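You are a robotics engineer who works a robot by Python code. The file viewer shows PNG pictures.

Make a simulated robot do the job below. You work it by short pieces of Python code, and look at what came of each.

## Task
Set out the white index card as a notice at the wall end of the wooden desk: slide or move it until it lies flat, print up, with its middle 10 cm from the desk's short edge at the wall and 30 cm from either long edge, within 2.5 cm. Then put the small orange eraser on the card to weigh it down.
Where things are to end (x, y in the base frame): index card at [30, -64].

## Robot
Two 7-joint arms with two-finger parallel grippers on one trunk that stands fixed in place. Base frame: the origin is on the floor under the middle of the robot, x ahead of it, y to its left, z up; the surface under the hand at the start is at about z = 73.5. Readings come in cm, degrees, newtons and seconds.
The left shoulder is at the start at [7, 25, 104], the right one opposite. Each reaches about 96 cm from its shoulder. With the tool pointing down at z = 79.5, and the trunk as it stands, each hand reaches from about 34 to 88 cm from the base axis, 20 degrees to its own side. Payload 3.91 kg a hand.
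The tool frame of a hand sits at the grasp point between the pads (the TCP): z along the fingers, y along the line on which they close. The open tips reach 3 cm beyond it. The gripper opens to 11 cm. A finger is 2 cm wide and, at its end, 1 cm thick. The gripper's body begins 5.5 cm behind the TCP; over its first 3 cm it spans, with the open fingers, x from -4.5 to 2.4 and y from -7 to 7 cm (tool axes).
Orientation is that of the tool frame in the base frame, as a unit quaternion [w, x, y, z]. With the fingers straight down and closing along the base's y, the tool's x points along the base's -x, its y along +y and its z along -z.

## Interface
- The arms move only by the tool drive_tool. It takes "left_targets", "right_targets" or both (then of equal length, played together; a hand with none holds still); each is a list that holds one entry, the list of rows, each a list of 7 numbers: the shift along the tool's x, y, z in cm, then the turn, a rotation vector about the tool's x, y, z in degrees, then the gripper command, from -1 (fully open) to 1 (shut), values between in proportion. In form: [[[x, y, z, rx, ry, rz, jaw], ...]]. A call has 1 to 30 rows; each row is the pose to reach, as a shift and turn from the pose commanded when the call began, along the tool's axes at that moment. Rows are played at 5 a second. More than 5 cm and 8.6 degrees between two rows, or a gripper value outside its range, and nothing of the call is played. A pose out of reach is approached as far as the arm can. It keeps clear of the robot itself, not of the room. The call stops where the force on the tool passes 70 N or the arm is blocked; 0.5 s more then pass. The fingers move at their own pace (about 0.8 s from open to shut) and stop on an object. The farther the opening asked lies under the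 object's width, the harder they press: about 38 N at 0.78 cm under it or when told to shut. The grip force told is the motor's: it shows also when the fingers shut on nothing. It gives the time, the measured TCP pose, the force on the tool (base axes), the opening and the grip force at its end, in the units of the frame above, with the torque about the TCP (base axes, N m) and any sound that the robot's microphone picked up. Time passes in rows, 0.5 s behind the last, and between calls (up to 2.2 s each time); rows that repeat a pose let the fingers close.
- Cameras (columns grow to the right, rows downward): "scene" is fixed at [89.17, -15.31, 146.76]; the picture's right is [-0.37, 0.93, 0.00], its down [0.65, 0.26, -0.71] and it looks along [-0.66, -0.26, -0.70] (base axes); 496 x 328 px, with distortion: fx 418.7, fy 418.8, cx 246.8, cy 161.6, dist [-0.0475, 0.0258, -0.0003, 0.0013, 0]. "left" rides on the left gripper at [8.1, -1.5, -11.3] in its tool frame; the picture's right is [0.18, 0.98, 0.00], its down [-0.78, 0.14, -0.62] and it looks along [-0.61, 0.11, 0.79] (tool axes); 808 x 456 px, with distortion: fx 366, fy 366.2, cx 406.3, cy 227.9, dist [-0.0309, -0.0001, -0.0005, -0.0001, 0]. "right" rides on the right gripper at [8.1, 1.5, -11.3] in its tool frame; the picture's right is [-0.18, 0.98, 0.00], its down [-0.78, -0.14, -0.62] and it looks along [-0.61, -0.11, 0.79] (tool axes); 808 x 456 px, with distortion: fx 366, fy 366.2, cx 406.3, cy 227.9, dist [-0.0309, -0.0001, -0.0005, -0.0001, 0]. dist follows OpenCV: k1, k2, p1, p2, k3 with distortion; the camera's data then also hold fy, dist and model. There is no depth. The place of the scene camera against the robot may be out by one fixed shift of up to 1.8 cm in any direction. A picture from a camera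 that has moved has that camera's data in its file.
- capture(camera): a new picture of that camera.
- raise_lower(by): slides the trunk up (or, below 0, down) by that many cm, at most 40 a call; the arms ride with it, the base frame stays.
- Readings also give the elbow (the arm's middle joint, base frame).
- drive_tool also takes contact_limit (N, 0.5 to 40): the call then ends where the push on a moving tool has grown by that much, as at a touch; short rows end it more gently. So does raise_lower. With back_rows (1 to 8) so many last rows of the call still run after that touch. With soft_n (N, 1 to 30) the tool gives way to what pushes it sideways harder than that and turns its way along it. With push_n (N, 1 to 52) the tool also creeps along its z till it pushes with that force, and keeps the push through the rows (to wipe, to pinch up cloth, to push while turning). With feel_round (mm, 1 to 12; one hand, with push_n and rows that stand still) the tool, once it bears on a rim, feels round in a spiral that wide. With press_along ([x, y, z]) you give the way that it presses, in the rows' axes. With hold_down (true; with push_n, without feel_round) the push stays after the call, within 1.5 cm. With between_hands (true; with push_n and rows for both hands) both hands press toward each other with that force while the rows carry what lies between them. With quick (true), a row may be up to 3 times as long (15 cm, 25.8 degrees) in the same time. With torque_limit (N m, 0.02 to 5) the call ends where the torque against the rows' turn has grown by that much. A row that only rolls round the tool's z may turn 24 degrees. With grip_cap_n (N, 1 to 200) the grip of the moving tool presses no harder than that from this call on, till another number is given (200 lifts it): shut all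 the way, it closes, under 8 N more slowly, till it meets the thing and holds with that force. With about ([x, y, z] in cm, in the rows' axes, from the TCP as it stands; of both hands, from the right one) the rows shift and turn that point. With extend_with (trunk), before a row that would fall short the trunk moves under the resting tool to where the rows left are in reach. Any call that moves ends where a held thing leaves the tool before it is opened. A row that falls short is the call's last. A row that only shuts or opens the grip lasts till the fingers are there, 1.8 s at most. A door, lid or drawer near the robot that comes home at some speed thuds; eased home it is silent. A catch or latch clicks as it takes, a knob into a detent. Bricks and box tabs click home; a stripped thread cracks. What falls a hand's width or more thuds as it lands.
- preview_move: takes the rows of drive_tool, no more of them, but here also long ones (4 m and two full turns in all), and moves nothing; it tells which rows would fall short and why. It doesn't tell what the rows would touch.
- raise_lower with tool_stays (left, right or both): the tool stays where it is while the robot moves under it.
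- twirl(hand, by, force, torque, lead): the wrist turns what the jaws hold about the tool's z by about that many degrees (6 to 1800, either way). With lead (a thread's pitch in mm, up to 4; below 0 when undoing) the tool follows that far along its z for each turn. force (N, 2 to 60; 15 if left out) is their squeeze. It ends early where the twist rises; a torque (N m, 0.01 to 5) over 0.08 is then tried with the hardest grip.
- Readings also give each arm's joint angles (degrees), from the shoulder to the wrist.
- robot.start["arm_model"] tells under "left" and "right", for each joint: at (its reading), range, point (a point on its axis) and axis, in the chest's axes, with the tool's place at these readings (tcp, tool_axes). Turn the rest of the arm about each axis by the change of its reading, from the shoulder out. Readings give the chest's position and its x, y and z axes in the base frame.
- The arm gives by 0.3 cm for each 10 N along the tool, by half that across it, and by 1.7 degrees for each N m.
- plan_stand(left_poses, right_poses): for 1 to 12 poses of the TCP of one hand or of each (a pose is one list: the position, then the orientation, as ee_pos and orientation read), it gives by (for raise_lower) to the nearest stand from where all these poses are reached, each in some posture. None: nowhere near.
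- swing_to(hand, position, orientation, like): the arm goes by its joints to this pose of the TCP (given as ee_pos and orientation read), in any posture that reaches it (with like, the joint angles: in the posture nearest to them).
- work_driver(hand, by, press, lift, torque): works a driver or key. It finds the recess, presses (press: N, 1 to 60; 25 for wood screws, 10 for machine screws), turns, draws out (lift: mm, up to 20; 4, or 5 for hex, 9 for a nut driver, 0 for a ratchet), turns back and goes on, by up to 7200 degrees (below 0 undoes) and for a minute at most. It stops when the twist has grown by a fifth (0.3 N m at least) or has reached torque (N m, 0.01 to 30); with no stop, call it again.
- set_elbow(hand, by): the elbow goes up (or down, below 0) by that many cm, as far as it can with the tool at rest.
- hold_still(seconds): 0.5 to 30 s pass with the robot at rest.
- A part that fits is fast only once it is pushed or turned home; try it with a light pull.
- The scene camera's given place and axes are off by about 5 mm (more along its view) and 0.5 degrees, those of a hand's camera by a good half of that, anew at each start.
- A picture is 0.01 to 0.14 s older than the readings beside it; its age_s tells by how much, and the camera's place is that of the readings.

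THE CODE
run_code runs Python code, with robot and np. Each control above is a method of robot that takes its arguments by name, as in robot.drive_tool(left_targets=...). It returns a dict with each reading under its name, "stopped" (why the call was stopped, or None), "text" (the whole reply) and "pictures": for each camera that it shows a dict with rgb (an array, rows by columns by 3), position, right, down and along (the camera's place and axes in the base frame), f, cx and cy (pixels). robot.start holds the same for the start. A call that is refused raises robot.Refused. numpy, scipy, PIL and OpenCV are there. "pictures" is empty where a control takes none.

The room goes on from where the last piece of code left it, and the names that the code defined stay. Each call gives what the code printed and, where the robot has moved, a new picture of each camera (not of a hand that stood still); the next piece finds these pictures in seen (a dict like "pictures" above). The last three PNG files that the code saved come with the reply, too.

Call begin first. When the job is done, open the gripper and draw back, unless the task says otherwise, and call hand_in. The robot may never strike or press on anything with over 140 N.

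Request:
begin()

```text
The code runs in /workdir/runs/start0.
time: 0.0
left_ee_pos: [54.59, -2.82, 100.7]
left_orientation: [-0.002, -0.001, 1.0, 0.001]
left_contact_force: [-0.7, 0.0, 0.3]
left_ft_torque: [0.01, 0.0, -0.01]
left_width: 10.99
left_grip_force: 0.0
left_joint angles: [88.8, 9.7, -64.5, 90.6, 88.9, -115.2, 80.4]
left_elbow: [46.87, 30.13, 104.01]
right_ee_pos: [37.46, -45.28, 101.17]
right_orientation: [0.0, 0.0, 1.0, 0.001]
right_contact_force: [-0.3, 0.2, -0.3]
right_ft_torque: [0.01, 0.01, -0.01]
right_width: 11.0
right_grip_force: 0.1
right_joint angles: [17.0, 117.7, -5.7, 124.0, 118.9, -85.5, 27.3]
right_elbow: [3.5, -60.39, 122.31]
trunk travel left (down, up): [-47.5, 46.5]
chest position: [0.31, -0.19, 103.97]
chest axes: [[1.0, 0.0, -0.0031], [0.0, 1.0, 0.0017], [0.0031, -0.0017, 1.0]]
at 0 s; pictures: scene, right, left
```

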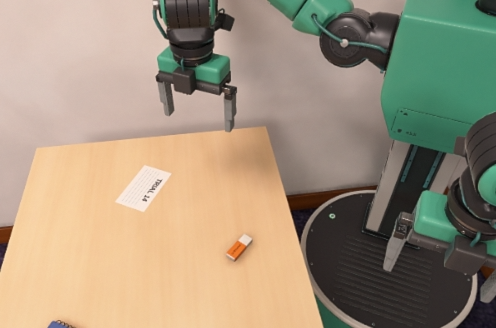

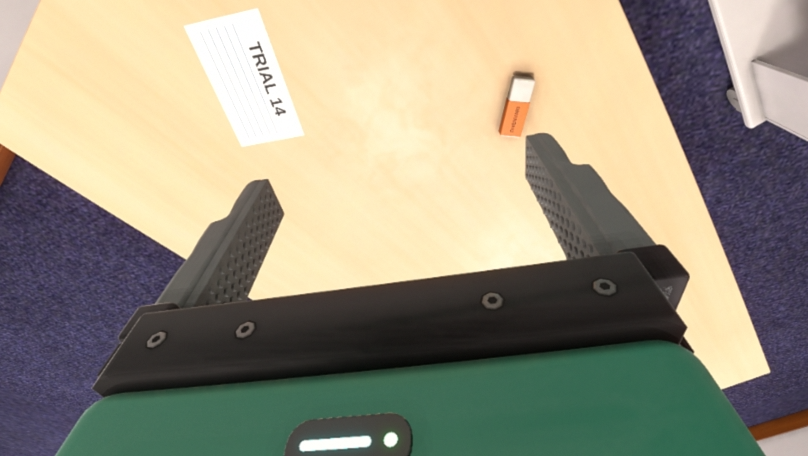

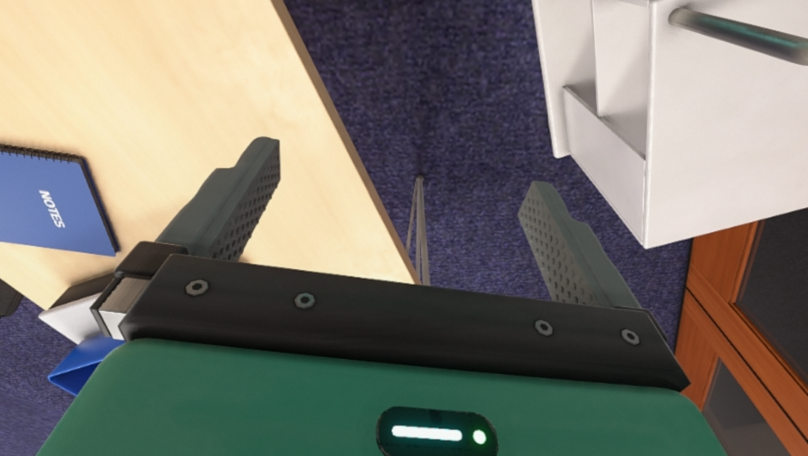

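```python
import numpy as np, cv2
from PIL import Image
from scipy.spatial.transform import Rotation as R
S=robot.start
print(S.keys())
for k,p in S['pictures'].items():
    print(k,{a:(b if a!='rgb' else b.shape) for a,b in p.items()})
def ray(p,u,v):
    K=np.array([[p['f'],0,p['cx']],[0,p.get('fy',p['f']),p['cy']],[0,0,1]],float)
    d=np.array(p.get('dist',[0,0,0,0,0]),float)
    x,y=cv2.undistortPoints(np.array([[[u,v]]],float),K,d)[0,0]
    r=x*np.array(p['right'])+y*np.array(p['down'])+np.array(p['along'])
    return np.array(p['position'],float),r/np.linalg.norm(r)
def onz(p,u,v,z=73.5):
    o,r=ray(p,u,v); return o+r*(z-o[2])/r[2]
def proj(p,P):
    K=np.array([[p['f'],0,p['cx']],[0,p.get('fy',p['f']),p['cy']],[0,0,1]],float)
    d=np.array(p.get('dist',[0,0,0,0,0]),float)
    M=np.array([p['right'],p['down'],p['along']],float)
    Q=(np.atleast_2d(P)-np.array(p['position']))@M.T
    return cv2.projectPoints(Q,np.zeros(3),np.zeros(3),K,d)[0][:,0]
P=S['pictures']
for n,pts in dict(card=[(144,165),(171,173),(144,212),(116,202)],er=[(245,235),(252,240),(234,261),(226,255)],desk=[(37,148),(266,127),(323,327),(0,270)]).items():
    print('scene',n,[onz(P['scene'],*q).round(1) for q in pts])
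for n,pts in dict(card=[(185,25),(258,9),(304,135),(243,146)],er=[(514,72),(535,73),(521,136),(500,134)],desk=[(620,0),(770,372),(0,144),(190,258),(42,0),(722,389)]).items():
    print('right',n,[onz(P['right'],*q).round(1) for q in pts])
for n,pts in dict(desk=[(272,0),(418,284)]).items():
    print('left',n,[onz(P['left'],*q).round(1) for q in pts])
Image.fromarray(P['scene']['rgb']).resize((1488,984),Image.LANCZOS).save('s.png')
```

```text
dict_keys(['stopped', 'text', 'time', 'left_ee_pos', 'left_orientation', 'left_contact_force', 'left_ft_torque', 'left_width', 'left_grip_force', 'left_joint angles', 'left_elbow', 'right_ee_pos', 'right_orientation', 'right_contact_force', 'right_ft_torque', 'right_width', 'right_grip_force', 'right_joint angles', 'right_elbow', 'trunk travel left (down, up)', 'chest position', 'chest axes', 'pictures', 'arm_model'])
scene {'position': array([ 89.17, -15.31, 146.76]), 'right': array([-0.3697,  0.9291,  0.    ]), 'down': array([ 0.6521,  0.2595, -0.7124]), 'along': array([-0.6619, -0.2634, -0.7018]), 'f': 418.7, 'cx': 246.8, 'cy': 161.6, 'fy': 418.8, 'dist': array([-0.0475,  0.0258, -0.0003,  0.0013,  0.    ]), 'model': 'radial', 'age_s': 0.112, 'rgb': (328, 496, 3)}
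right {'position': array([ 29.54, -43.8 , 112.41]), 'right': array([1.784e-01, 9.840e-01, 9.000e-04]), 'down': array([ 0.7765, -0.1413,  0.6141]), 'along': array([ 0.6044, -0.1088, -0.7892]), 'f': 366.0, 'cx': 406.3, 'cy': 227.9, 'fy': 366.2, 'dist': array([-0.0309, -0.0001, -0.0005, -0.0001,  0.    ]), 'model': 'radial', 'age_s': 0.126, 'rgb': (456, 808, 3)}
left {'position': array([ 46.36,  -4.31, 111.91]), 'right': array([-1.787e-01,  9.839e-01,  4.000e-04]), 'down': array([0.7768, 0.1408, 0.6138]), 'along': array([ 0.6038,  0.11  , -0.7895]), 'f': 366.0, 'cx': 406.3, 'cy': 227.9, 'fy': 366.2, 'dist': array([-0.0309, -0.0001, -0.0005, -0.0001,  0.    ]), 'model': 'radial', 'age_s': 0.135, 'rgb': (456, 808, 3)}
scene card [array([ 30.6, -66.1,  73.5]), array([ 30.6, -58.5,  73.5]), array([ 43.4, -58.2,  73.5]), array([ 43.3, -65.7,  73.5])]
scene er [array([ 40.8, -35. ,  73.5]), array([ 41.4, -33.1,  73.5]), array([ 47.5, -34.7,  73.5]), array([ 46.8, -36.7,  73.5])]
scene desk [array([ 35.6, -95.6,  73.5]), array([  5.7, -42.9,  73.5]), array([ 54.2, -14.6,  73.5]), array([ 67.1, -77.3,  73.5])]
right card [array([ 31.4, -65.6,  73.5]), array([ 31.5, -58.1,  73.5]), array([ 44.2, -58.2,  73.5]), array([ 44.2, -65.6,  73.5])]
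right er [array([ 41.5, -34.8,  73.5]), array([ 42. , -32.7,  73.5]), array([ 48.7, -34. ,  73.5]), array([ 48. , -36.4,  73.5])]
right desk [array([ 36.7, -25. ,  73.5]), array([109.9,  17.9,  73.5]), array([ 38.4, -94.3,  73.5]), array([ 59.2, -81.1,  73.5]), array([ 26.7, -77.9,  73.5]), array([114.9,  10. ,  73.5])]
left desk [array([ 52.2, -15.6,  73.5]), array([86. ,  4.7, 73.5])]
at 0 s; pictures: s.png
```

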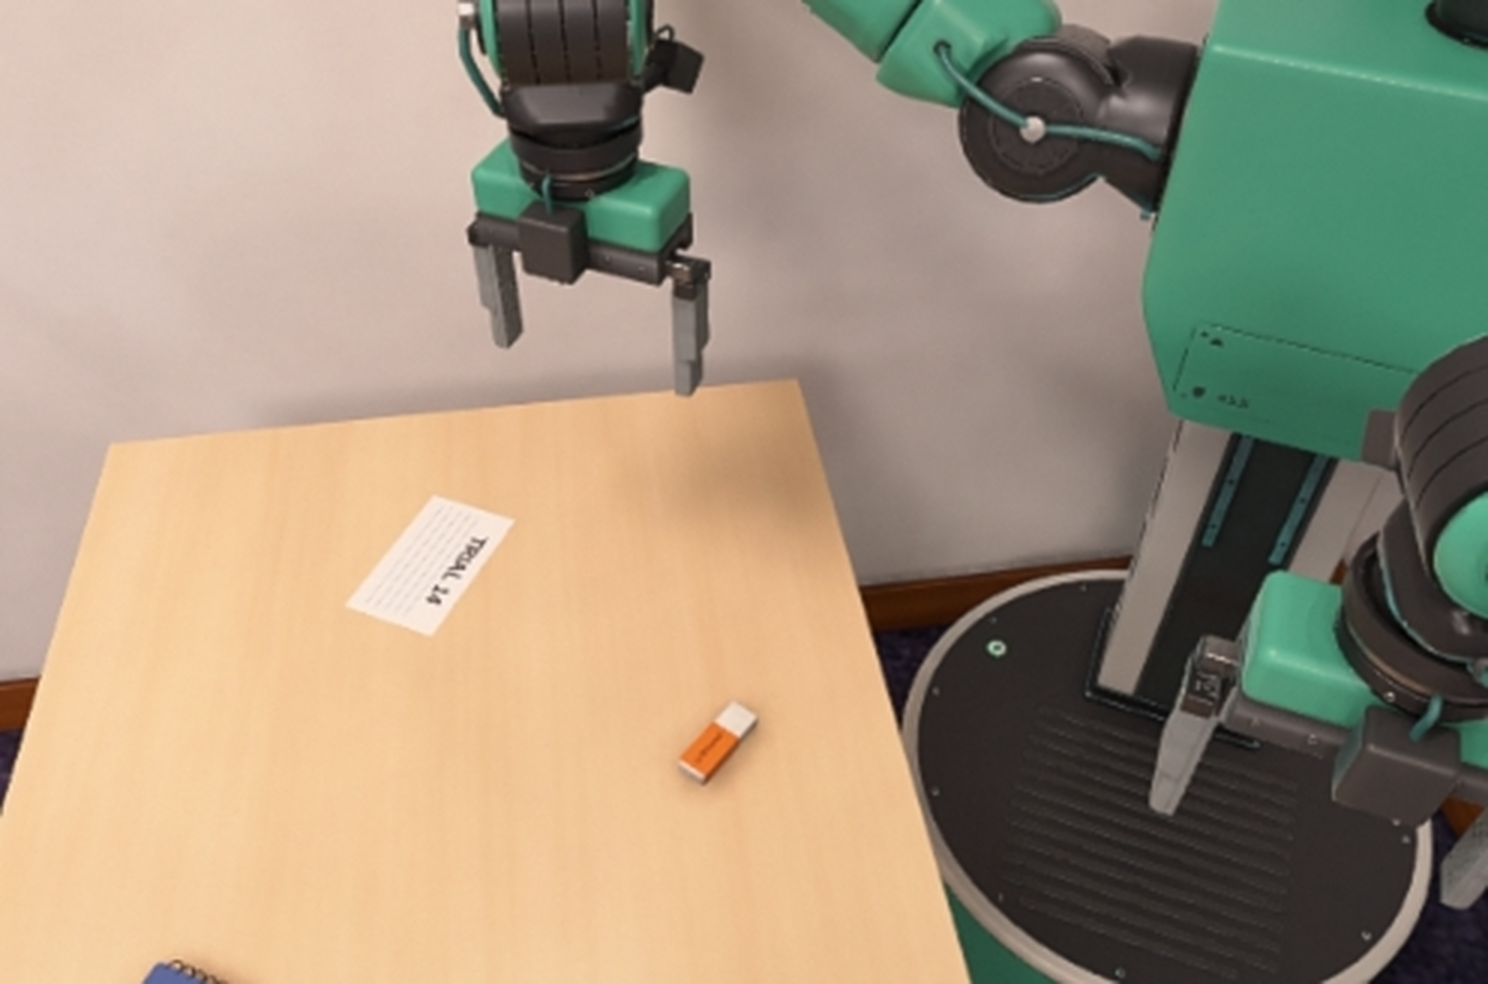

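```python
n=np.array([0.87,0.493,0])
for q in [(875/3,628/3),(910/3,625/3),(10/3,728/3),(1000/3,600/3)]:
    w=onz(P['scene'],*q,z=0); print('floor line',w.round(1),w@n)
for q in [(865/3,590/3),(1130/3,557/3),(10/3,682/3)]:
    for z in (8,10,12):
        w=onz(P['scene'],*q,z=z); print('skirt top',z,w.round(1),w@n)
for q in [(0,190),(14,155)]:
    w=onz(P['right'],*q,z=0); print('floor line r',w.round(1),w@n)
print(S['arm_model']['right'])
print(np.array(S['right_elbow'])@n)
```

```text
floor line [-28.4 -40.5   0. ] -44.62242720663457
floor line [-30.8 -35.8   0. ] -44.4632345312543
floor line [  34.3 -148.1    0. ] -43.17371215114353
floor line [-40.6 -24.3   0. ] -47.33773470378649
skirt top 8 [-28.2 -42.5   8. ] -45.484184155635745
skirt top 10 [-26.5 -42.2  10. ] -43.81923382188487
skirt top 12 [-24.8 -41.8  12. ] -42.154283488133984
skirt top 8 [-48.9  -7.7   8. ] -46.358136371406744
skirt top 10 [-46.9  -7.8  10. ] -44.68058943610253
skirt top 12 [-44.9  -7.9  12. ] -43.00304250079829
skirt top 8 [  31.5 -146.6    8. ] -44.89406935305297
skirt top 10 [  32.3 -144.7   10. ] -43.237624565606254
skirt top 12 [  33.1 -142.8   12. ] -41.58117977815954
floor line r [  70.8 -205.7    0. ] -39.80616046666138
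floor line r [  59.6 -188.1    0. ] -40.93691901361143
{'at': [17.05, 117.66, -5.75, 124.01, 118.92, -85.5, 27.28], 'range': [[-66.0, 170.0], [-23.0, 147.0], [-147.0, 147.0], [2.0, 144.0], [-164.0, 164.0], [-115.0, 115.0], [-172.0, 172.0]], 'point': [[6.68, -17.26, 0.08], [6.68, -24.82, 0.1], [5.03, -35.44, 5.43], [3.13, -60.32, 18.31], [14.49, -56.43, 18.4], [36.8, -44.93, 16.51], [36.83, -44.95, 11.01]], 'axis': [[0.0, -1.0, 0.0017], [-0.9552, -0.0005, -0.2961], [-0.1374, -0.885, 0.4448], [-0.1653, 0.4633, 0.8707], [0.8864, 0.4568, -0.0748], [0.4584, -0.8888, 0.0044], [0.0052, -0.0023, -1.0]], 'slides': [False, False, False, False, False, False, False], 'tcp': [36.9, -44.98, -2.49], 'tool_axes': [[-1.0, 0.0, -0.0052], [0.0, 1.0, -0.0023], [0.0052, -0.0023, -1.0]]}
-26.72727
at 0 s; pictures: none, as the robot has not moved
```

```python
st=dict(S)
def Rq(q): return R.from_quat([q[1],q[2],q[3],q[0]])
DOWN=Rq([0,0,1,0])
def yawR(a): return R.from_euler('z',a,degrees=True)*DOWN
cmd={'p':np.array(S['right_ee_pos'],float),'R':Rq(S['right_orientation']),'jaw':-1}
def jaw_for(w): return 1-2*w/11
def rows_to(p,Rt=None,jaw=None,step=2.5,rstep=6,extra=0):
    p0,R0=cmd['p'],cmd['R']; Rt=R0 if Rt is None else Rt
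    jaw=cmd['jaw'] if jaw is None else jaw
    d=R0.inv().apply(np.array(p,float)-p0); rv=np.degrees((R0.inv()*Rt).as_rotvec())
    N=int(max(1,np.ceil(np.linalg.norm(d)/step),np.ceil(np.linalg.norm(rv)/rstep)))
    rows=[[*(d*(i/N)),*(rv*(i/N)),jaw] for i in range(1,N+1)]
    rows+= [rows[-1]]*extra
    return [[float(x) for x in r] for r in rows],Rt,jaw
def show(r):
    print('stop',r['stopped'],'pos',r['right_ee_pos'],'q',r['right_orientation'],'F',r['right_contact_force'],'T',r['right_ft_torque'],'w',r['right_width'],'g',r['right_grip_force'],'elbow',r['right_elbow'],round(float(np.array(r['right_elbow'])@n),1))
def go(p,Rt=None,jaw=None,step=2.5,rstep=6,extra=0,**kw):
    global st
    rows,Rt,jaw=rows_to(p,Rt,jaw,step,rstep,extra)
    r=robot.drive_tool(right_targets=[rows],**kw); st=r
    cmd['jaw']=jaw
    if r['stopped'] or 'push_n' in kw:
        cmd['p']=np.array(r['right_ee_pos'],float); cmd['R']=Rq(r['right_orientation']); print(r['text'])
    else:
        cmd['p']=np.array(p,float); cmd['R']=Rt
    show(r); return r
rows,_,_=rows_to([37.8,-62,88],DOWN,jaw_for(3))
print(robot.preview_move(right_targets=[rows])['text'])
r=go([37.8,-62,88],DOWN,jaw_for(3))
```

```text
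every row is in reach
stop None pos [37.65, -61.95, 88.21] q [0.0, 0.0, 1.0, 0.0] F [-0.4, -0.1, -0.1] T [-0.02, -0.03, 0.0] w 3.0 g 0.1 elbow [1.77, -62.54, 117.75] -29.3
at 3 s; pictures: scene, right
```

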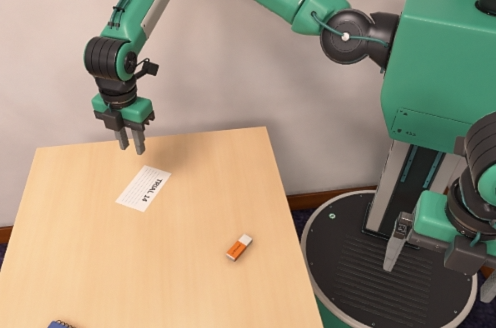

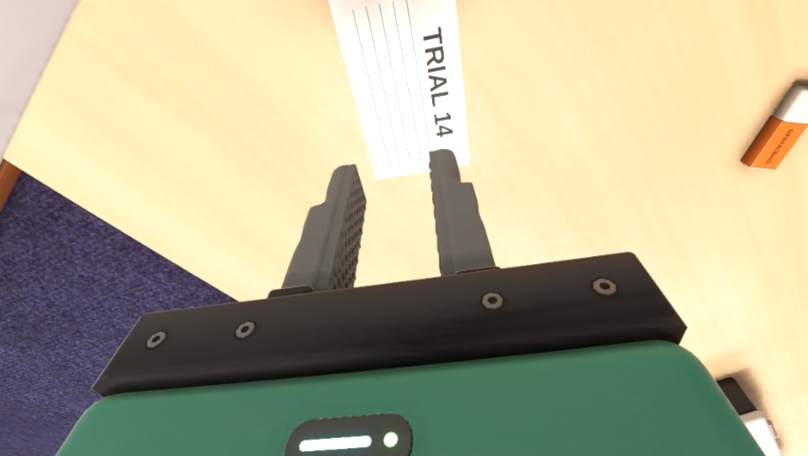

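```python
p=seen['right']
print([onz(p,*q).round(2) for q in [(376,179),(470,164),(4,158)]])
r=go([37.8,-61.9,79])
r=go([37.8,-61.9,75.8],step=0.25,contact_limit=3)
```

```text
[array([ 44.3 , -65.52,  73.5 ]), array([ 44.3 , -57.81,  73.5 ]), array([ 36.69, -95.15,  73.5 ])]
stop None pos [37.67, -61.96, 79.12] q [0.0, 0.0, 1.0, 0.0] F [0.2, 0.5, -0.1] T [-0.01, -0.01, -0.03] w 3.0 g 0.1 elbow [4.06, -63.43, 114.36] -27.7
time: 7.3
left_ee_pos: [54.6, -2.83, 100.73]
left_orientation: [-0.002, -0.001, 1.0, 0.001]
left_contact_force: [0.1, 0.4, 0.1]
left_ft_torque: [0.0, -0.03, 0.02]
left_width: 10.99
left_grip_force: 0.1
left_joint angles: [88.8, 9.8, -64.5, 90.6, 89.0, -115.3, 80.4]
left_elbow: [46.8, 30.14, 104.29]
right_ee_pos: [37.87, -61.82, 76.49]
right_orientation: [0.0, 0.0, 1.0, 0.0]
right_contact_force: [0.0, 0.2, 1.2]
right_ft_torque: [-0.02, -0.01, 0.01]
right_width: 3.0
right_grip_force: 0.1
right_joint angles: [22.0, 105.4, -48.1, 108.4, 96.6, -61.8, 7.6]
right_elbow: [4.84, -63.89, 113.21]
right joints allow a turn about the tool's z of: [160.0, -180.0]
trunk travel left (down, up): [-47.5, 46.5]
chest position: [0.3, -0.22, 103.97]
chest axes: [[1.0, 0.0, -0.003], [0.0, 1.0, 0.002], [0.003, -0.002, 1.0]]
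stopped in row 13 (right hand): the force on the tool changed by as much as was asked; the commanded pose now lies on the row's line, as far along as the tool got
stop stopped in row 13 (right hand): the force on the tool changed by as much as was asked; the commanded pose now lies on the row's line, as far along as the tool got pos [37.87, -61.82, 76.49] q [0.0, 0.0, 1.0, 0.0] F [0.0, 0.2, 1.2] T [-0.02, -0.01, 0.01] w 3.0 g 0.1 elbow [4.84, -63.89, 113.21] -27.3
at 7 s; pictures: scene, right
```

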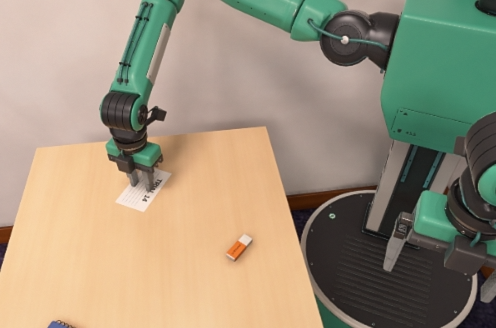

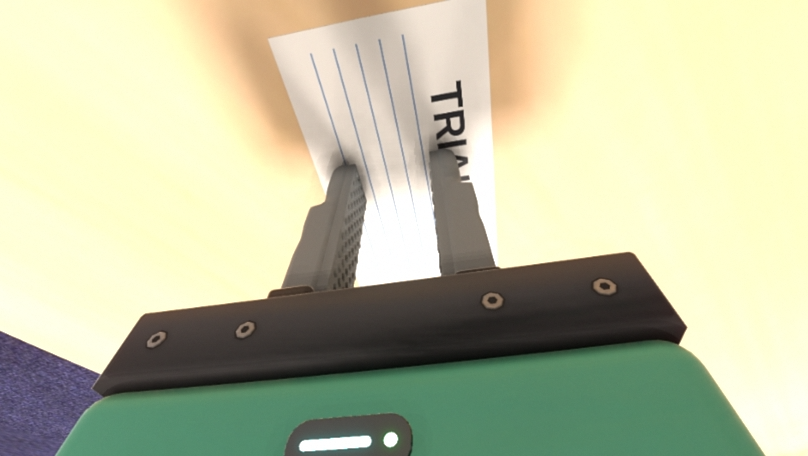

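```python
p=seen['right']
c0=[onz(p,*q).round(2) for q in [(269,39),(486,-2)]]; print(c0)
r=go(cmd['p'],extra=4,push_n=5)
r=go(cmd['p']+np.array([-3,-0.85,0]),step=0.4,push_n=5)
```

```text
[array([ 31.58, -65.51,  73.5 ]), array([ 31.71, -57.84,  73.5 ])]
time: 8.4
left_ee_pos: [54.58, -2.78, 100.73]
left_orientation: [-0.002, -0.001, 1.0, 0.001]
left_contact_force: [0.8, 0.2, -0.4]
left_mean force: [-0.05, -0.11, -0.06]
left_ft_torque: [-0.01, 0.0, 0.01]
left_width: 10.99
left_grip_force: 0.0
left_joint angles: [88.8, 9.7, -64.5, 90.5, 88.9, -115.3, 80.4]
left_elbow: [46.8, 30.14, 104.29]
right_ee_pos: [37.88, -61.82, 76.48]
right_orientation: [0.001, 0.0, 1.0, 0.0]
right_contact_force: [0.2, 2.5, 5.6]
right_mean force: [-1.07, 0.99, 4.1]
right_ft_torque: [0.03, 0.0, 0.05]
right_width: 2.97
right_grip_force: 0.1
right_joint angles: [22.0, 105.4, -48.1, 108.2, 96.7, -61.7, 7.4]
right_elbow: [4.84, -63.89, 113.21]
right joints allow a turn about the tool's z of: [160.0, -180.0]
trunk travel left (down, up): [-47.5, 46.5]
chest position: [0.27, -0.15, 103.97]
chest axes: [[1.0, 0.0001, -0.0027], [-0.0001, 1.0, 0.0013], [0.0027, -0.0013, 1.0]]
stop None pos [37.88, -61.82, 76.48] q [0.001, 0.0, 1.0, 0.0] F [0.2, 2.5, 5.6] T [0.03, 0.0, 0.05] w 2.97 g 0.1 elbow [4.84, -63.89, 113.21] -27.3
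time: 10.4
left_ee_pos: [54.58, -2.83, 100.73]
left_orientation: [-0.002, -0.001, 1.0, 0.001]
left_contact_force: [0.0, -0.7, -0.3]
left_ft_torque: [0.01, 0.02, -0.04]
left_width: 10.99
left_grip_force: 0.1
left_joint angles: [88.9, 9.7, -64.5, 90.5, 89.0, -115.3, 80.4]
left_elbow: [46.8, 30.14, 104.29]
right_ee_pos: [34.75, -62.63, 76.56]
right_orientation: [0.001, 0.0, 1.0, 0.0]
right_contact_force: [0.4, 0.4, 5.2]
right_ft_torque: [0.02, -0.05, -0.05]
right_width: 2.99
right_grip_force: 0.0
right_joint angles: [22.7, 110.2, -53.5, 110.5, 99.2, -56.6, 4.8]
right_elbow: [3.4, -63.01, 115.92]
right joints allow a turn about the tool's z of: [170.0, -170.0]
trunk travel left (down, up): [-47.5, 46.5]
chest position: [0.29, -0.18, 103.96]
chest axes: [[1.0, -0.0001, -0.0029], [0.0001, 1.0, 0.0016], [0.0029, -0.0016, 1.0]]
stop None pos [34.75, -62.63, 76.56] q [0.001, 0.0, 1.0, 0.0] F [0.4, 0.4, 5.2] T [0.02, -0.05, -0.05] w 2.99 g 0.0 elbow [3.4, -63.01, 115.92] -28.1
at 10 s; pictures: scene, right
```

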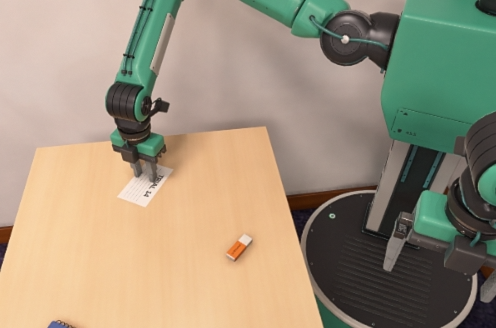

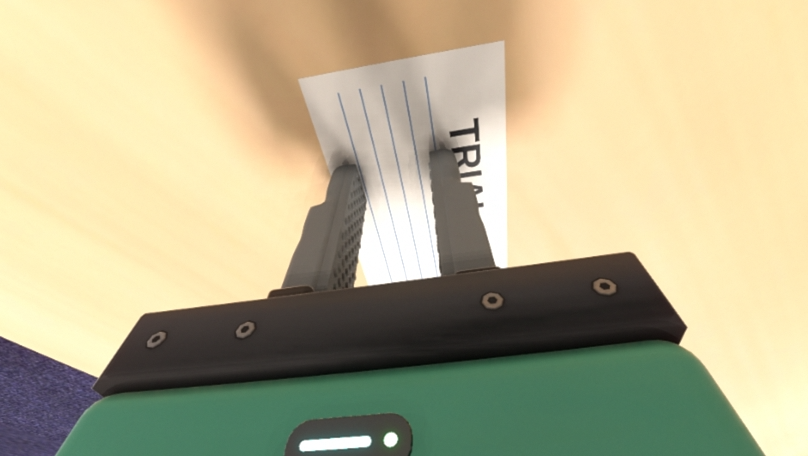

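```python
p=seen['right']
c1=[onz(p,*q).round(2) for q in [(299,79),(504,41)]]; print(c1)
s=seen['scene']
print([onz(s,*q).round(2) for q in [(117,197),(146,207),(173,169)]])
Image.fromarray(s['rgb'][120:230,90:200]).resize((880,880),Image.LANCZOS).save('s.png')
```

```text
[array([ 30.13, -65.86,  73.5 ]), array([ 30.18, -58.15,  73.5 ])]
[array([ 41.97, -66.35,  73.5 ]), array([ 42.03, -58.53,  73.5 ]), array([ 29.18, -58.68,  73.5 ])]
at 10 s; pictures: s.png
```

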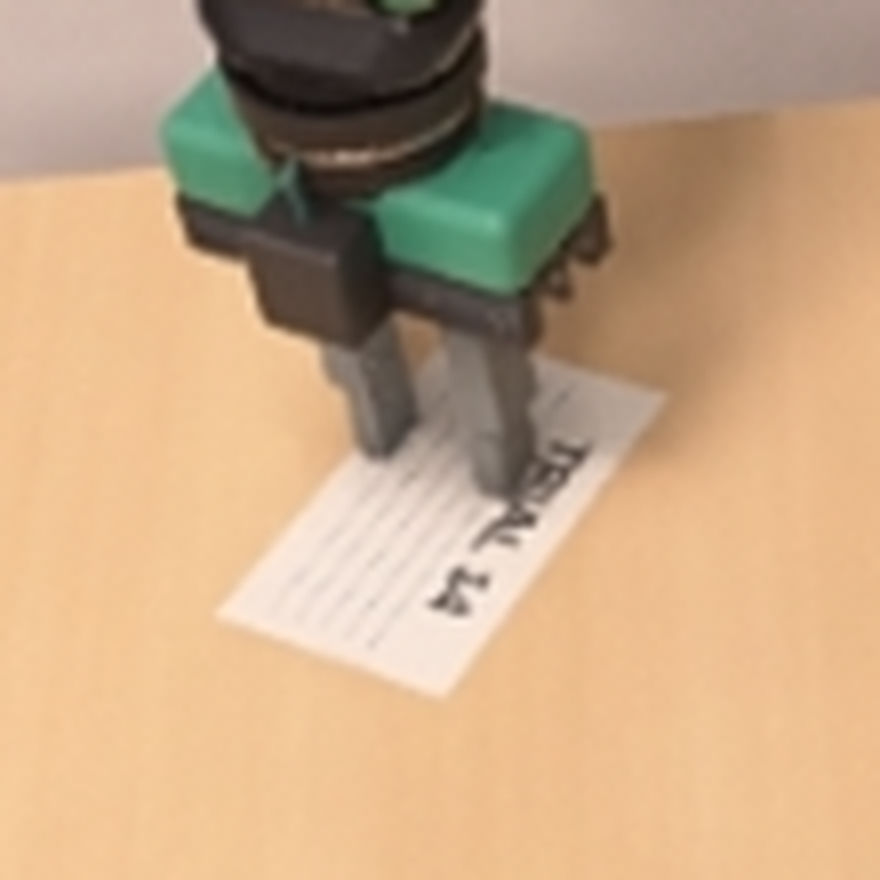

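```python
def quiet_go(*a,**k):
    import io,contextlib
    b=io.StringIO()
    with contextlib.redirect_stdout(b): r=go(*a,**k)
    show(r); return r
r=quiet_go([34.75,-62.63,77.8],DOWN,step=0.5)
r=quiet_go([36.6,-61.9,77.5],step=1)
r=quiet_go([36.6,-61.9,76.0],step=0.2,contact_limit=3)
r=quiet_go(cmd['p'],extra=6,push_n=9)
r=quiet_go(cmd['p']+np.array([-3,-0.92,0]),step=0.2,push_n=9)
```

```text
stop None pos [34.83, -62.78, 77.57] q [0.0, 0.0, 1.0, 0.0] F [1.0, -0.4, -0.2] T [0.01, -0.02, 0.03] w 2.99 g 0.1 elbow [3.13, -62.82, 116.53] -28.2
stop None pos [36.57, -61.83, 77.39] q [0.0, 0.0, 1.0, 0.0] F [-0.2, 0.7, -0.8] T [0.03, 0.02, -0.04] w 2.99 g 0.0 elbow [4.07, -63.83, 114.75] -27.9
stop stopped in row 7 (right hand): the force on the tool changed by as much as was asked; the commanded pose now lies on the row's line, as far along as the tool got pos [36.61, -61.9, 76.6] q [0.0, 0.0, 1.0, 0.0] F [-0.6, 0.5, 1.0] T [0.04, -0.02, 0.0] w 2.99 g 0.2 elbow [4.28, -63.68, 114.21] -27.7
stop None pos [36.61, -61.9, 76.59] q [0.001, 0.0, 1.0, 0.0] F [-0.6, 0.5, 10.0] T [0.06, 0.03, 0.0] w 2.99 g 0.1 elbow [4.28, -63.68, 114.21] -27.7
stop None pos [33.73, -62.74, 76.54] q [0.001, 0.001, 1.0, 0.001] F [2.4, 0.9, 9.5] T [0.04, -0.12, 0.02] w 2.99 g 0.2 elbow [3.14, -62.7, 116.8] -28.2
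at 20 s; pictures: scene, right
```

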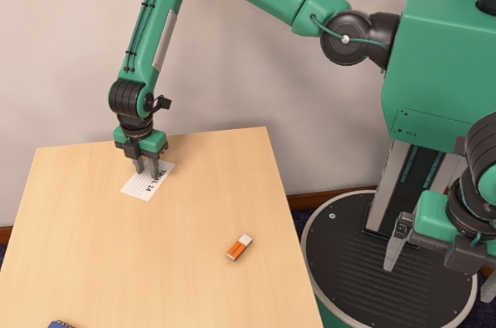

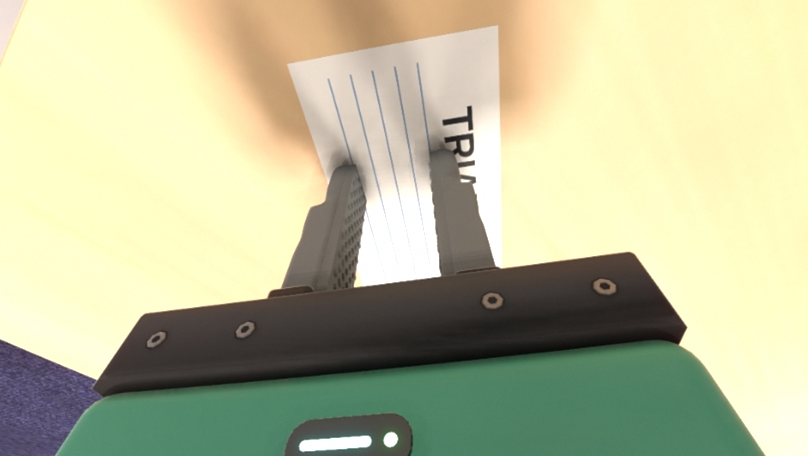

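```python
p=seen['right']
c2=[onz(p,*q).round(2) for q in [(288,64),(498,26)]]; print(c2)
def center(c):
    a,b=np.array(c[0]),np.array(c[1]); u=(b-a)/np.linalg.norm(b-a); return (a+b)/2+6.35*np.array([u[1],-u[0],0])
print(center(c0),center(c1),center(c2))
r=quiet_go(cmd['p']+np.array([-3.2,-1.2,0]),step=0.2,push_n=10)
```

```text
[array([ 28.32, -66.17,  73.5 ]), array([ 28.45, -58.53,  73.5 ])]
[ 37.9940881  -61.78261166  73.5       ] [ 36.50486648 -62.04617942  73.5       ] [ 34.73408093 -62.4580341   73.5       ]
stop None pos [30.51, -64.0, 76.53] q [0.001, 0.0, 1.0, 0.001] F [4.4, 0.4, 10.2] T [0.07, -0.08, -0.06] w 3.01 g 0.1 elbow [1.26, -62.11, 118.79] -29.5
at 24 s; pictures: scene, right
```

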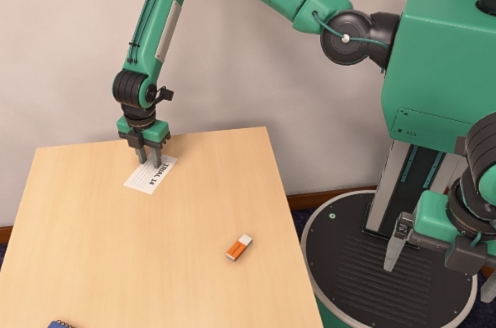

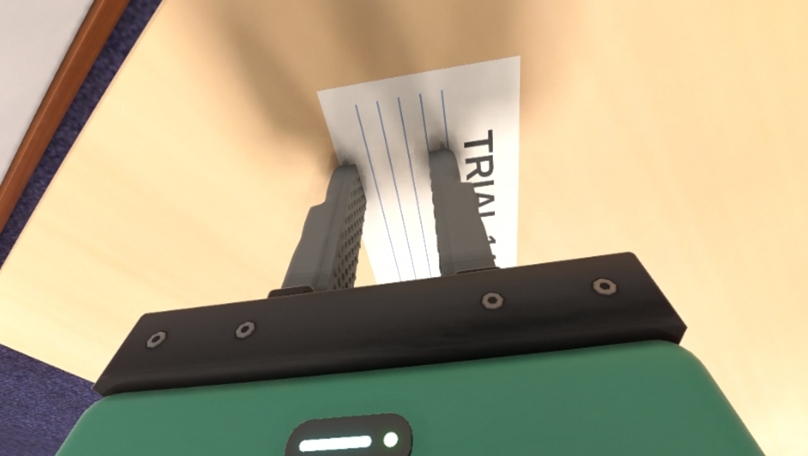

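```python
p=seen['right']
c3=[onz(p,*q).round(2) for q in [(317,92),(520,56)]]; cc=center(c3); print(c3,cc)
need=np.array([30,-64,73.5])-cc; print(need)
def stroke(start,delta,push=10):
    quiet_go([cmd['p'][0],cmd['p'][1],77.9],DOWN,step=0.5)
    quiet_go([start[0],start[1],77.5],step=1)
    quiet_go([start[0],start[1],76.0],step=0.2,contact_limit=3)
    quiet_go(cmd['p'],extra=6,push_n=push)
    return quiet_go(cmd['p']+np.array([delta[0],delta[1],0]),step=0.2,push_n=push)
r=stroke(cc+np.array([0.8,0.4,0]),need*1.5)
```

```text
[array([ 26.28, -66.8 ,  73.5 ]), array([ 26.35, -59.05,  73.5 ])] [ 32.66474099 -62.9823525   73.5       ]
[-2.66474099 -1.0176475   0.        ]
stop None pos [30.4, -64.09, 77.62] q [-0.001, 0.0, 1.0, 0.0] F [0.4, -0.2, -1.4] T [-0.01, 0.02, 0.01] w 3.04 g 0.1 elbow [0.44, -61.27, 119.76] -29.8
stop None pos [33.3, -62.68, 77.02] q [-0.001, 0.001, 1.0, 0.0] F [0.7, -0.3, -0.5] T [-0.02, -0.01, -0.04] w 3.04 g 0.1 elbow [2.6, -62.54, 117.06] -28.6
stop stopped in row 6 (right hand): the force on the tool changed by as much as was asked; the commanded pose now lies on the row's line, as far along as the tool got pos [33.27, -62.64, 76.55] q [-0.001, 0.0, 1.0, 0.0] F [0.6, 0.6, 2.5] T [0.04, -0.06, 0.01] w 3.04 g 0.1 elbow [2.56, -62.86, 116.98] -28.8
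stop None pos [33.29, -62.62, 76.55] q [-0.001, 0.0, 1.0, 0.0] F [-0.5, 0.6, 10.1] T [0.1, 0.01, 0.01] w 3.0 g 0.1 elbow [2.83, -62.74, 116.97] -28.5
stop None pos [29.47, -64.08, 76.51] q [-0.001, 0.001, 1.0, 0.0] F [3.9, 2.3, 8.6] T [0.08, -0.13, -0.01] w 3.01 g 0.4 elbow [1.15, -61.54, 119.56] -29.3
at 34 s; pictures: scene, right
```

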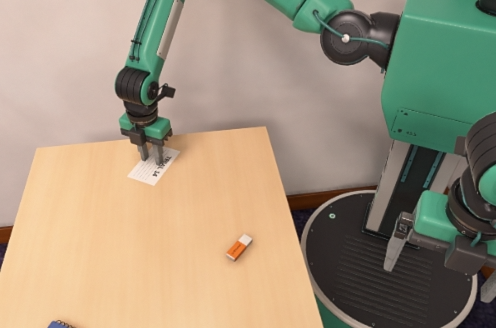

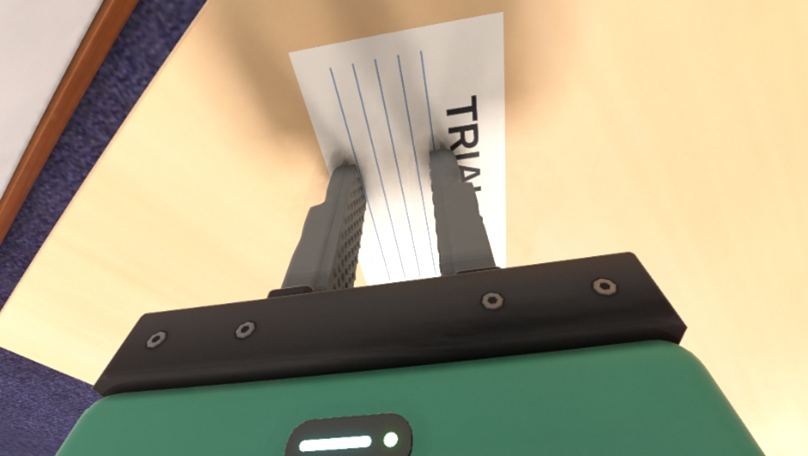

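```python
p=seen['right']
c4=[onz(p,*q).round(2) for q in [(289,53),(503,12)]]; cc=center(c4); print(c4,cc)
r=quiet_go([cmd['p'][0],cmd['p'][1],79],DOWN,step=0.6)
r=quiet_go([26,-58,92],DOWN,jaw=-1) if False else quiet_go([29,-60,90],DOWN,jaw=-1,extra=2)
```

```text
[array([ 23.62, -67.45,  73.5 ]), array([ 23.7 , -59.77,  73.5 ])] [ 30.00965552 -63.67614224  73.5       ]
stop None pos [29.34, -64.14, 78.72] q [-0.003, 0.0, 1.0, -0.002] F [0.0, 0.1, 0.3] T [-0.02, 0.0, 0.02] w 3.02 g 0.0 elbow [0.2, -60.84, 120.88] -29.8
stop None pos [28.96, -60.07, 89.77] q [-0.003, -0.001, 1.0, -0.003] F [-0.7, 0.7, -0.7] T [0.01, 0.01, 0.01] w 10.99 g 0.1 elbow [-4.01, -56.66, 125.64] -31.4
at 37 s; pictures: scene, right
```

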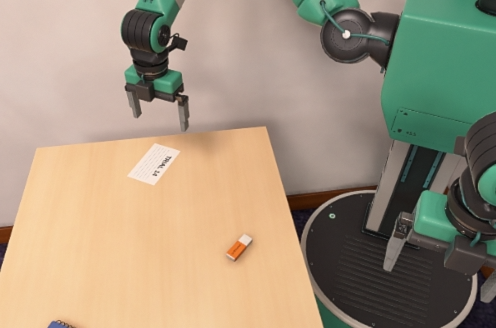

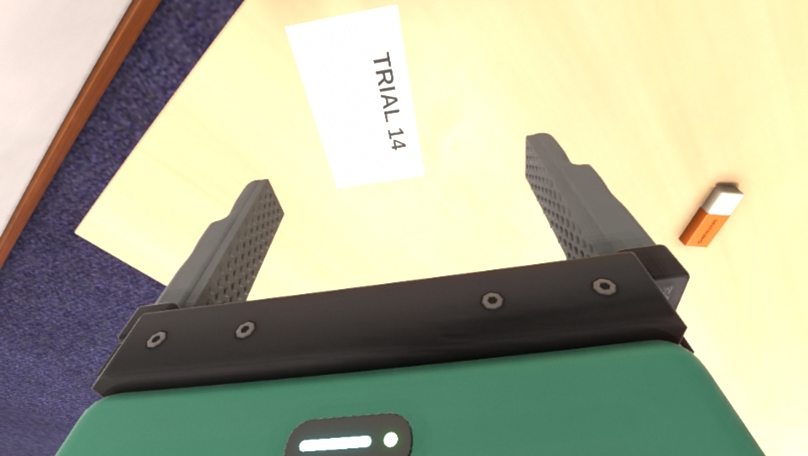

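```python
p=seen['right']; s=seen['scene']
C=np.array([onz(p,*q) for q in [(285,27),(397,5),(425,175),(338,187)]]); print(C.round(2),C.mean(0))
k=onz(p,75,232); a=onz(p,244,0); b=onz(p,164,286)
u=(a-k)/np.linalg.norm(a-k); v=np.array([u[1],-u[0],0]); print(k,u,v,(b-k)/np.linalg.norm(b-k))
print('from short edge',(C.mean(0)-k)@v,'from long edge',(C.mean(0)-k)@u)
Cs=np.array([onz(s,*q) for q in [(155,143.5),(180,150.5),(154,185),(128,176)]]); print(Cs.round(2),Cs.mean(0))
k1,k2=onz(s,37,148),onz(s,266,127); u=(k2-k1)/np.linalg.norm(k2-k1); v=np.array([u[1],-u[0],0])
print('scene: short',(Cs.mean(0)-k1)@v,'long',(Cs.mean(0)-k1)@u,(k2-Cs.mean(0))@u)
r=quiet_go([42,-34.5,88],yawR(-13),jaw=jaw_for(7),extra=2)
```

```text
[[ 23.58 -67.61  73.5 ]
 [ 23.69 -59.91  73.5 ]
 [ 36.51 -59.99  73.5 ]
 [ 36.37 -67.69  73.5 ]] [ 30.03786916 -63.80051453  73.5       ]
[ 36.75790872 -95.26573309  73.5       ] [-0.51055512  0.85984503  0.        ] [0.85984503 0.51055512 0.        ] [0.88071534 0.47364596 0.        ]
from short edge 10.286535794365154 from long edge 30.486162304310138
[[ 22.69 -67.61  73.5 ]
 [ 22.64 -60.24  73.5 ]
 [ 35.53 -60.3   73.5 ]
 [ 35.32 -67.69  73.5 ]] [ 29.04552706 -63.9577446   73.5       ]
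scene: short 9.902922521016231 long 30.74776671713186 29.848759372429743
stop None pos [41.73, -34.69, 87.33] q [-0.002, 0.111, 0.994, -0.003] F [0.4, -0.4, -0.1] T [0.02, 0.01, -0.01] w 7.04 g 0.1 elbow [19.31, -56.35, 126.39] -11.0
at 40 s; pictures: scene, right
```

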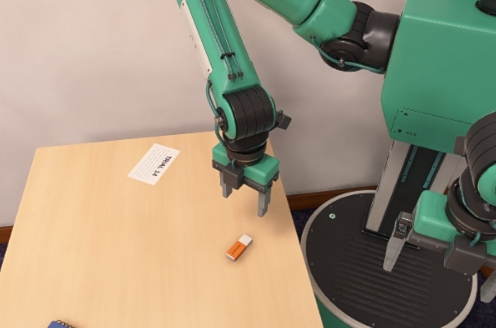

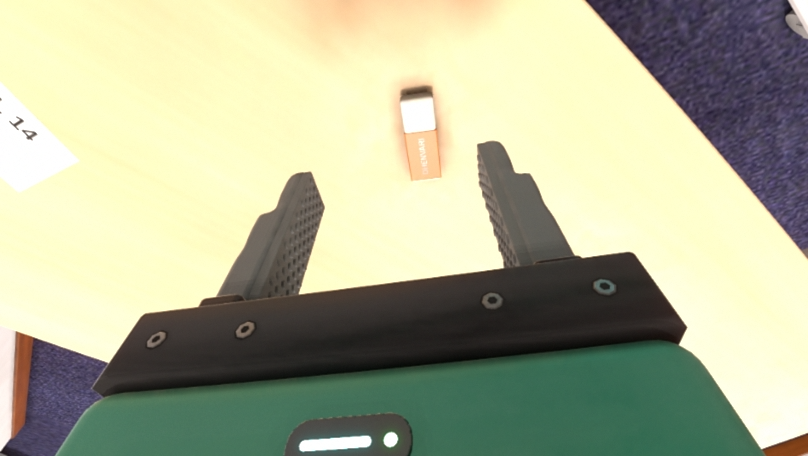

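```python
print(r['text'])
p=seen['right']
Image.fromarray(p['rgb'][70:200,360:490]).resize((910,910),Image.LANCZOS).save('e.png')
for z in (74.3,74.7,75.0):
    E=np.array([onz(p,*q,z=z) for q in [(400,99),(433,96),(441,177),(411,180)]]); d=(E[2]+E[3]-E[0]-E[1])/2
    print(z,E.round(2).tolist(),E.mean(0).round(2),np.degrees(np.arctan2(d[1],d[0])),np.linalg.norm(d))
print([onz(p,*q).round(2) for q in [(401,89),(432,86)]])
```

```text
time: 39.8
left_ee_pos: [54.57, -2.86, 100.71]
left_orientation: [-0.002, 0.0, 1.0, 0.002]
left_contact_force: [0.6, -0.1, -0.6]
left_mean force: [0.35, 0.2, -0.02]
left_ft_torque: [-0.03, -0.01, -0.01]
left_width: 10.99
left_grip_force: 0.0
left_joint angles: [88.9, 9.6, -64.5, 90.6, 89.0, -115.4, 80.5]
left_elbow: [46.91, 29.64, 103.91]
right_ee_pos: [41.73, -34.69, 87.33]
right_orientation: [-0.002, 0.111, 0.994, -0.003]
right_contact_force: [0.4, -0.4, -0.1]
right_mean force: [0.23, 0.48, 0.07]
right_ft_torque: [0.02, 0.01, -0.01]
right_width: 7.04
right_grip_force: 0.1
right_joint angles: [-23.8, 128.4, 12.8, 130.7, 108.9, -57.1, 60.4]
right_elbow: [19.31, -56.35, 126.39]
right joints allow a turn about the tool's z of: [120.0, -230.0]
trunk travel left (down, up): [-47.5, 46.5]
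chest position: [0.33, -0.19, 103.99]
chest axes: [[1.0, 0.0, -0.0032], [0.0, 1.0, 0.0018], [0.0032, -0.0018, 1.0]]
74.3 [[41.58, -35.03, 74.3], [42.24, -32.95, 74.3], [48.18, -34.52, 74.3], [47.55, -36.72, 74.3]] [ 44.89 -34.8   74.3 ] -15.327254573687368 6.171240099108208
74.7 [[41.46, -34.97, 74.7], [42.11, -32.92, 74.7], [47.95, -34.47, 74.7], [47.33, -36.63, 74.7]] [ 44.72 -34.75  74.7 ] -15.327254573687432 6.069236130527902
75.0 [[41.38, -34.92, 75.0], [42.01, -32.9, 75.0], [47.78, -34.43, 75.0], [47.17, -36.56, 75.0]] [ 44.58 -34.7   75.  ] -15.327254573687384 5.992733154092679
[array([ 41.23, -34.82,  73.5 ]), array([ 41.85, -32.83,  73.5 ])]
at 40 s; pictures: e.png
```

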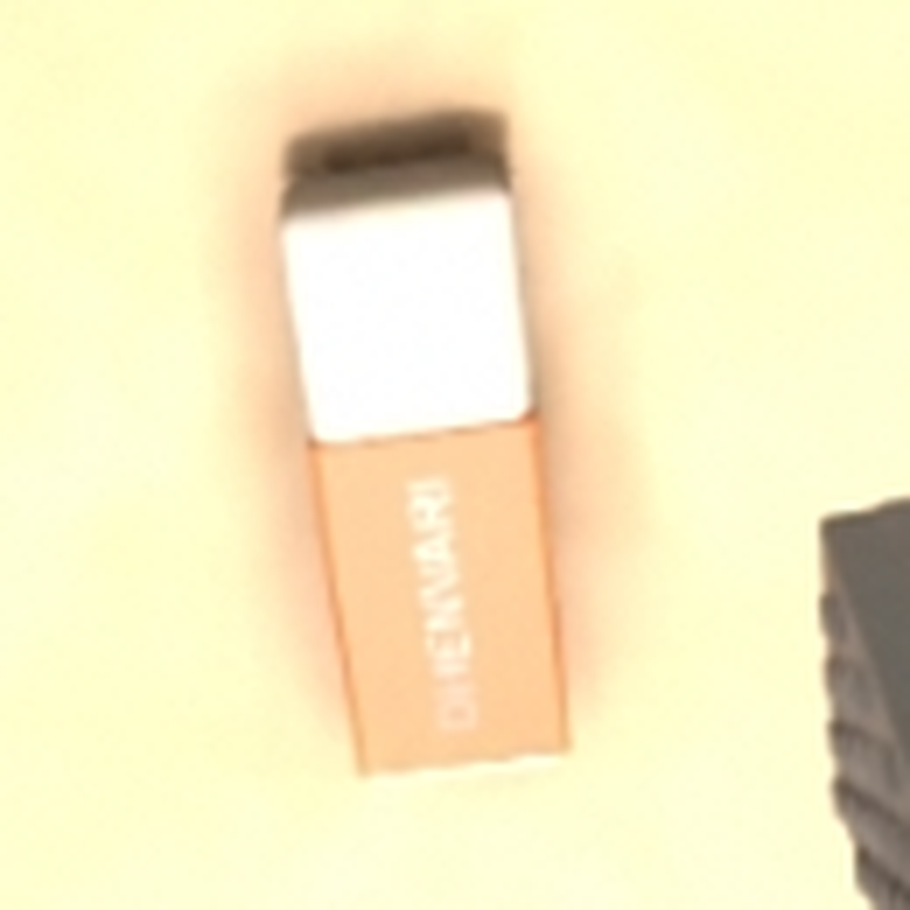

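```python
def sync(r):
    cmd['p']=np.array(r['right_ee_pos'],float); cmd['R']=Rq(r['right_orientation'])
sync(r)
r=quiet_go([44.7,-34.75,80],yawR(-15.3),jaw=jaw_for(5),step=1.5,extra=2)
sync(r)
r=quiet_go([44.7,-34.75,76.85],yawR(-15.3),step=0.4,contact_limit=4)
```

```text
stop None pos [44.91, -34.6, 80.15] q [0.0, 0.133, 0.991, 0.002] F [-0.6, 0.2, 0.2] T [-0.03, -0.03, 0.0] w 5.02 g 0.1 elbow [25.12, -54.25, 124.11] -4.9
stop None pos [44.65, -34.63, 76.8] q [0.0, 0.133, 0.991, 0.002] F [0.4, 0.2, -0.1] T [0.02, 0.03, 0.04] w 5.02 g 0.0 elbow [27.12, -54.23, 122.45] -3.1
at 44 s; pictures: scene, right
```

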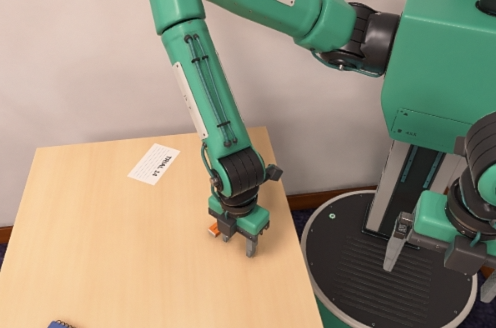

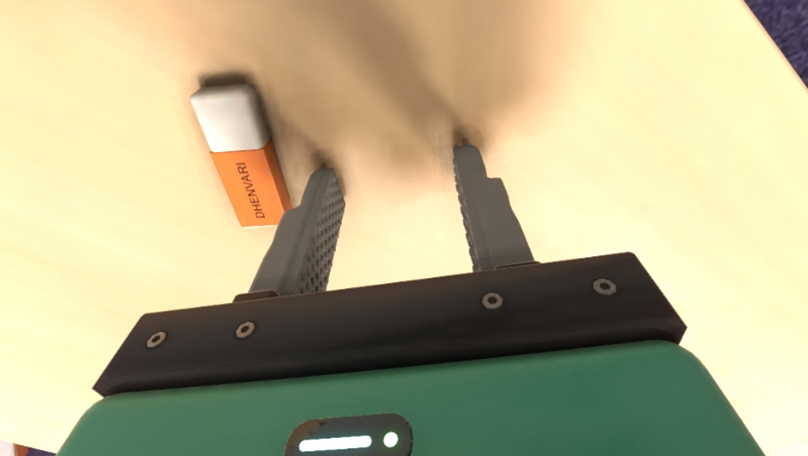

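```python
print(r['text'])
p=seen['right']
def er(p,pts,z=74.7):
    E=np.array([onz(p,*q,z=z) for q in pts]); d=(E[2]+E[3]-E[0]-E[1])/2
    print(E.round(2).tolist(),E.mean(0).round(2),np.degrees(np.arctan2(d[1],d[0])),np.linalg.norm(d)); return E.mean(0),np.degrees(np.arctan2(d[1],d[0]))
e,a=er(p,[(190,96),(249,88),(283,223),(241,227)])
sync(r)
r=quiet_go([44.65,-34.63,84],step=1,extra=2)
```

```text
time: 44.0
left_ee_pos: [54.63, -2.73, 100.59]
left_orientation: [-0.002, -0.001, 1.0, 0.001]
left_contact_force: [-0.2, -0.5, -0.2]
left_ft_torque: [-0.02, -0.01, 0.0]
left_width: 10.99
left_grip_force: 0.1
left_joint angles: [88.9, 9.7, -64.5, 90.6, 89.0, -115.4, 80.5]
left_elbow: [46.91, 29.64, 103.91]
right_ee_pos: [44.65, -34.63, 76.8]
right_orientation: [0.0, 0.133, 0.991, 0.002]
right_contact_force: [0.4, 0.2, -0.1]
right_ft_torque: [0.02, 0.03, 0.04]
right_width: 5.02
right_grip_force: 0.0
right_joint angles: [-43.5, 132.4, 14.1, 124.9, 97.5, -43.7, 68.9]
right_elbow: [27.12, -54.23, 122.45]
right joints allow a turn about the tool's z of: [110.0, -240.0]
trunk travel left (down, up): [-47.5, 46.5]
chest position: [0.43, -0.3, 104.06]
chest axes: [[1.0, 0.0, -0.0039], [0.0, 1.0, 0.0014], [0.0039, -0.0014, 1.0]]
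[[37.77, -40.12, 74.7], [38.5, -37.99, 74.7], [43.97, -40.62, 74.7], [43.31, -42.53, 74.7]] [ 40.89 -40.32  74.7 ] -24.598229946707026 6.050535573863763
stop None pos [44.59, -34.6, 84.17] q [0.0, 0.133, 0.991, 0.002] F [0.1, 0.6, 0.1] T [0.02, 0.0, -0.01] w 5.02 g 0.0 elbow [22.28, -55.46, 124.96] -8.0
at 46 s; pictures: scene, right
```

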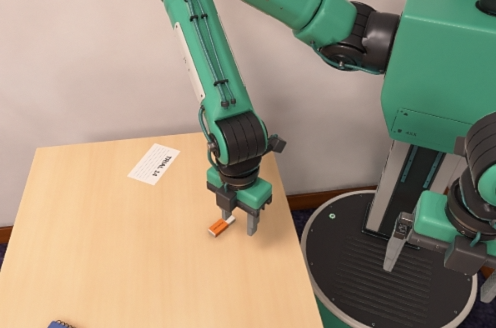

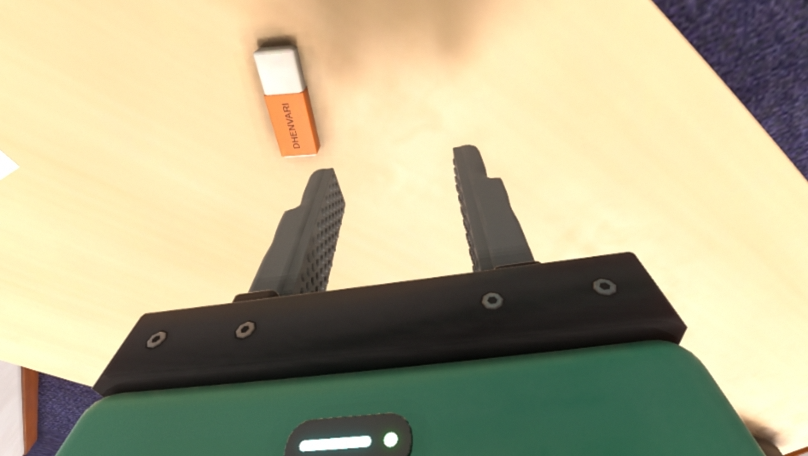

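```python
p=seen['right']
e,a=er(p,[(253,52),(294,45),(317,153),(282,157)])
sync(r)
r=quiet_go([e[0],e[1],80],yawR(a),jaw=jaw_for(6),step=1.2,extra=2)
```

```text
[[37.74, -40.19, 74.7], [38.42, -38.03, 74.7], [44.14, -40.44, 74.7], [43.41, -42.58, 74.7]] [ 40.93 -40.31  74.7 ] -22.79749597470383 6.182984355621744
stop None pos [40.96, -40.3, 79.94] q [0.003, 0.197, 0.98, -0.003] F [0.7, -0.3, 0.5] T [0.02, 0.01, -0.02] w 5.98 g 0.1 elbow [18.48, -58.83, 122.33] -12.9
at 48 s; pictures: scene, right
```

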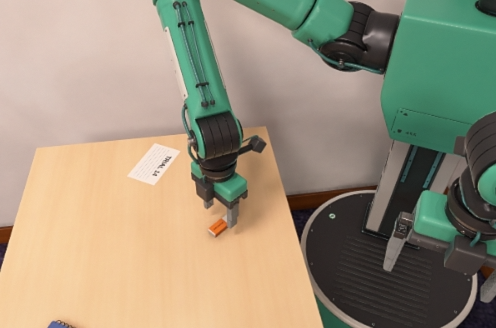

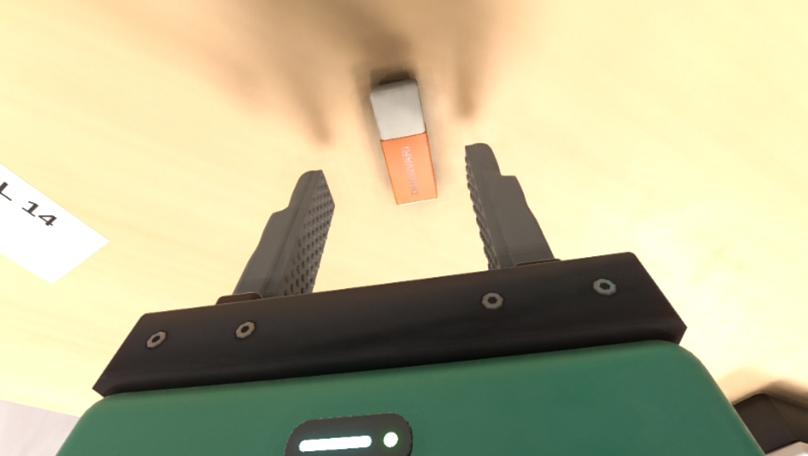

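```python
p=seen['right']
e,a=er(p,[(370,92),(417,84),(437,199),(397,205)])
sync(r)
r=quiet_go([e[0],e[1],76.85],yawR(a),step=0.4,contact_limit=4)
```

```text
[[37.57, -40.07, 74.7], [38.4, -38.14, 74.7], [44.11, -40.42, 74.7], [43.27, -42.45, 74.7]] [ 40.84 -40.27  74.7 ] -22.26909836396834 6.1598573339771105
stop None pos [40.89, -40.34, 76.85] q [-0.002, 0.197, 0.98, 0.001] F [0.7, -0.3, 0.4] T [0.01, 0.01, 0.04] w 5.98 g 0.0 elbow [20.56, -58.71, 121.3] -11.1
at 50 s; pictures: scene, right
```

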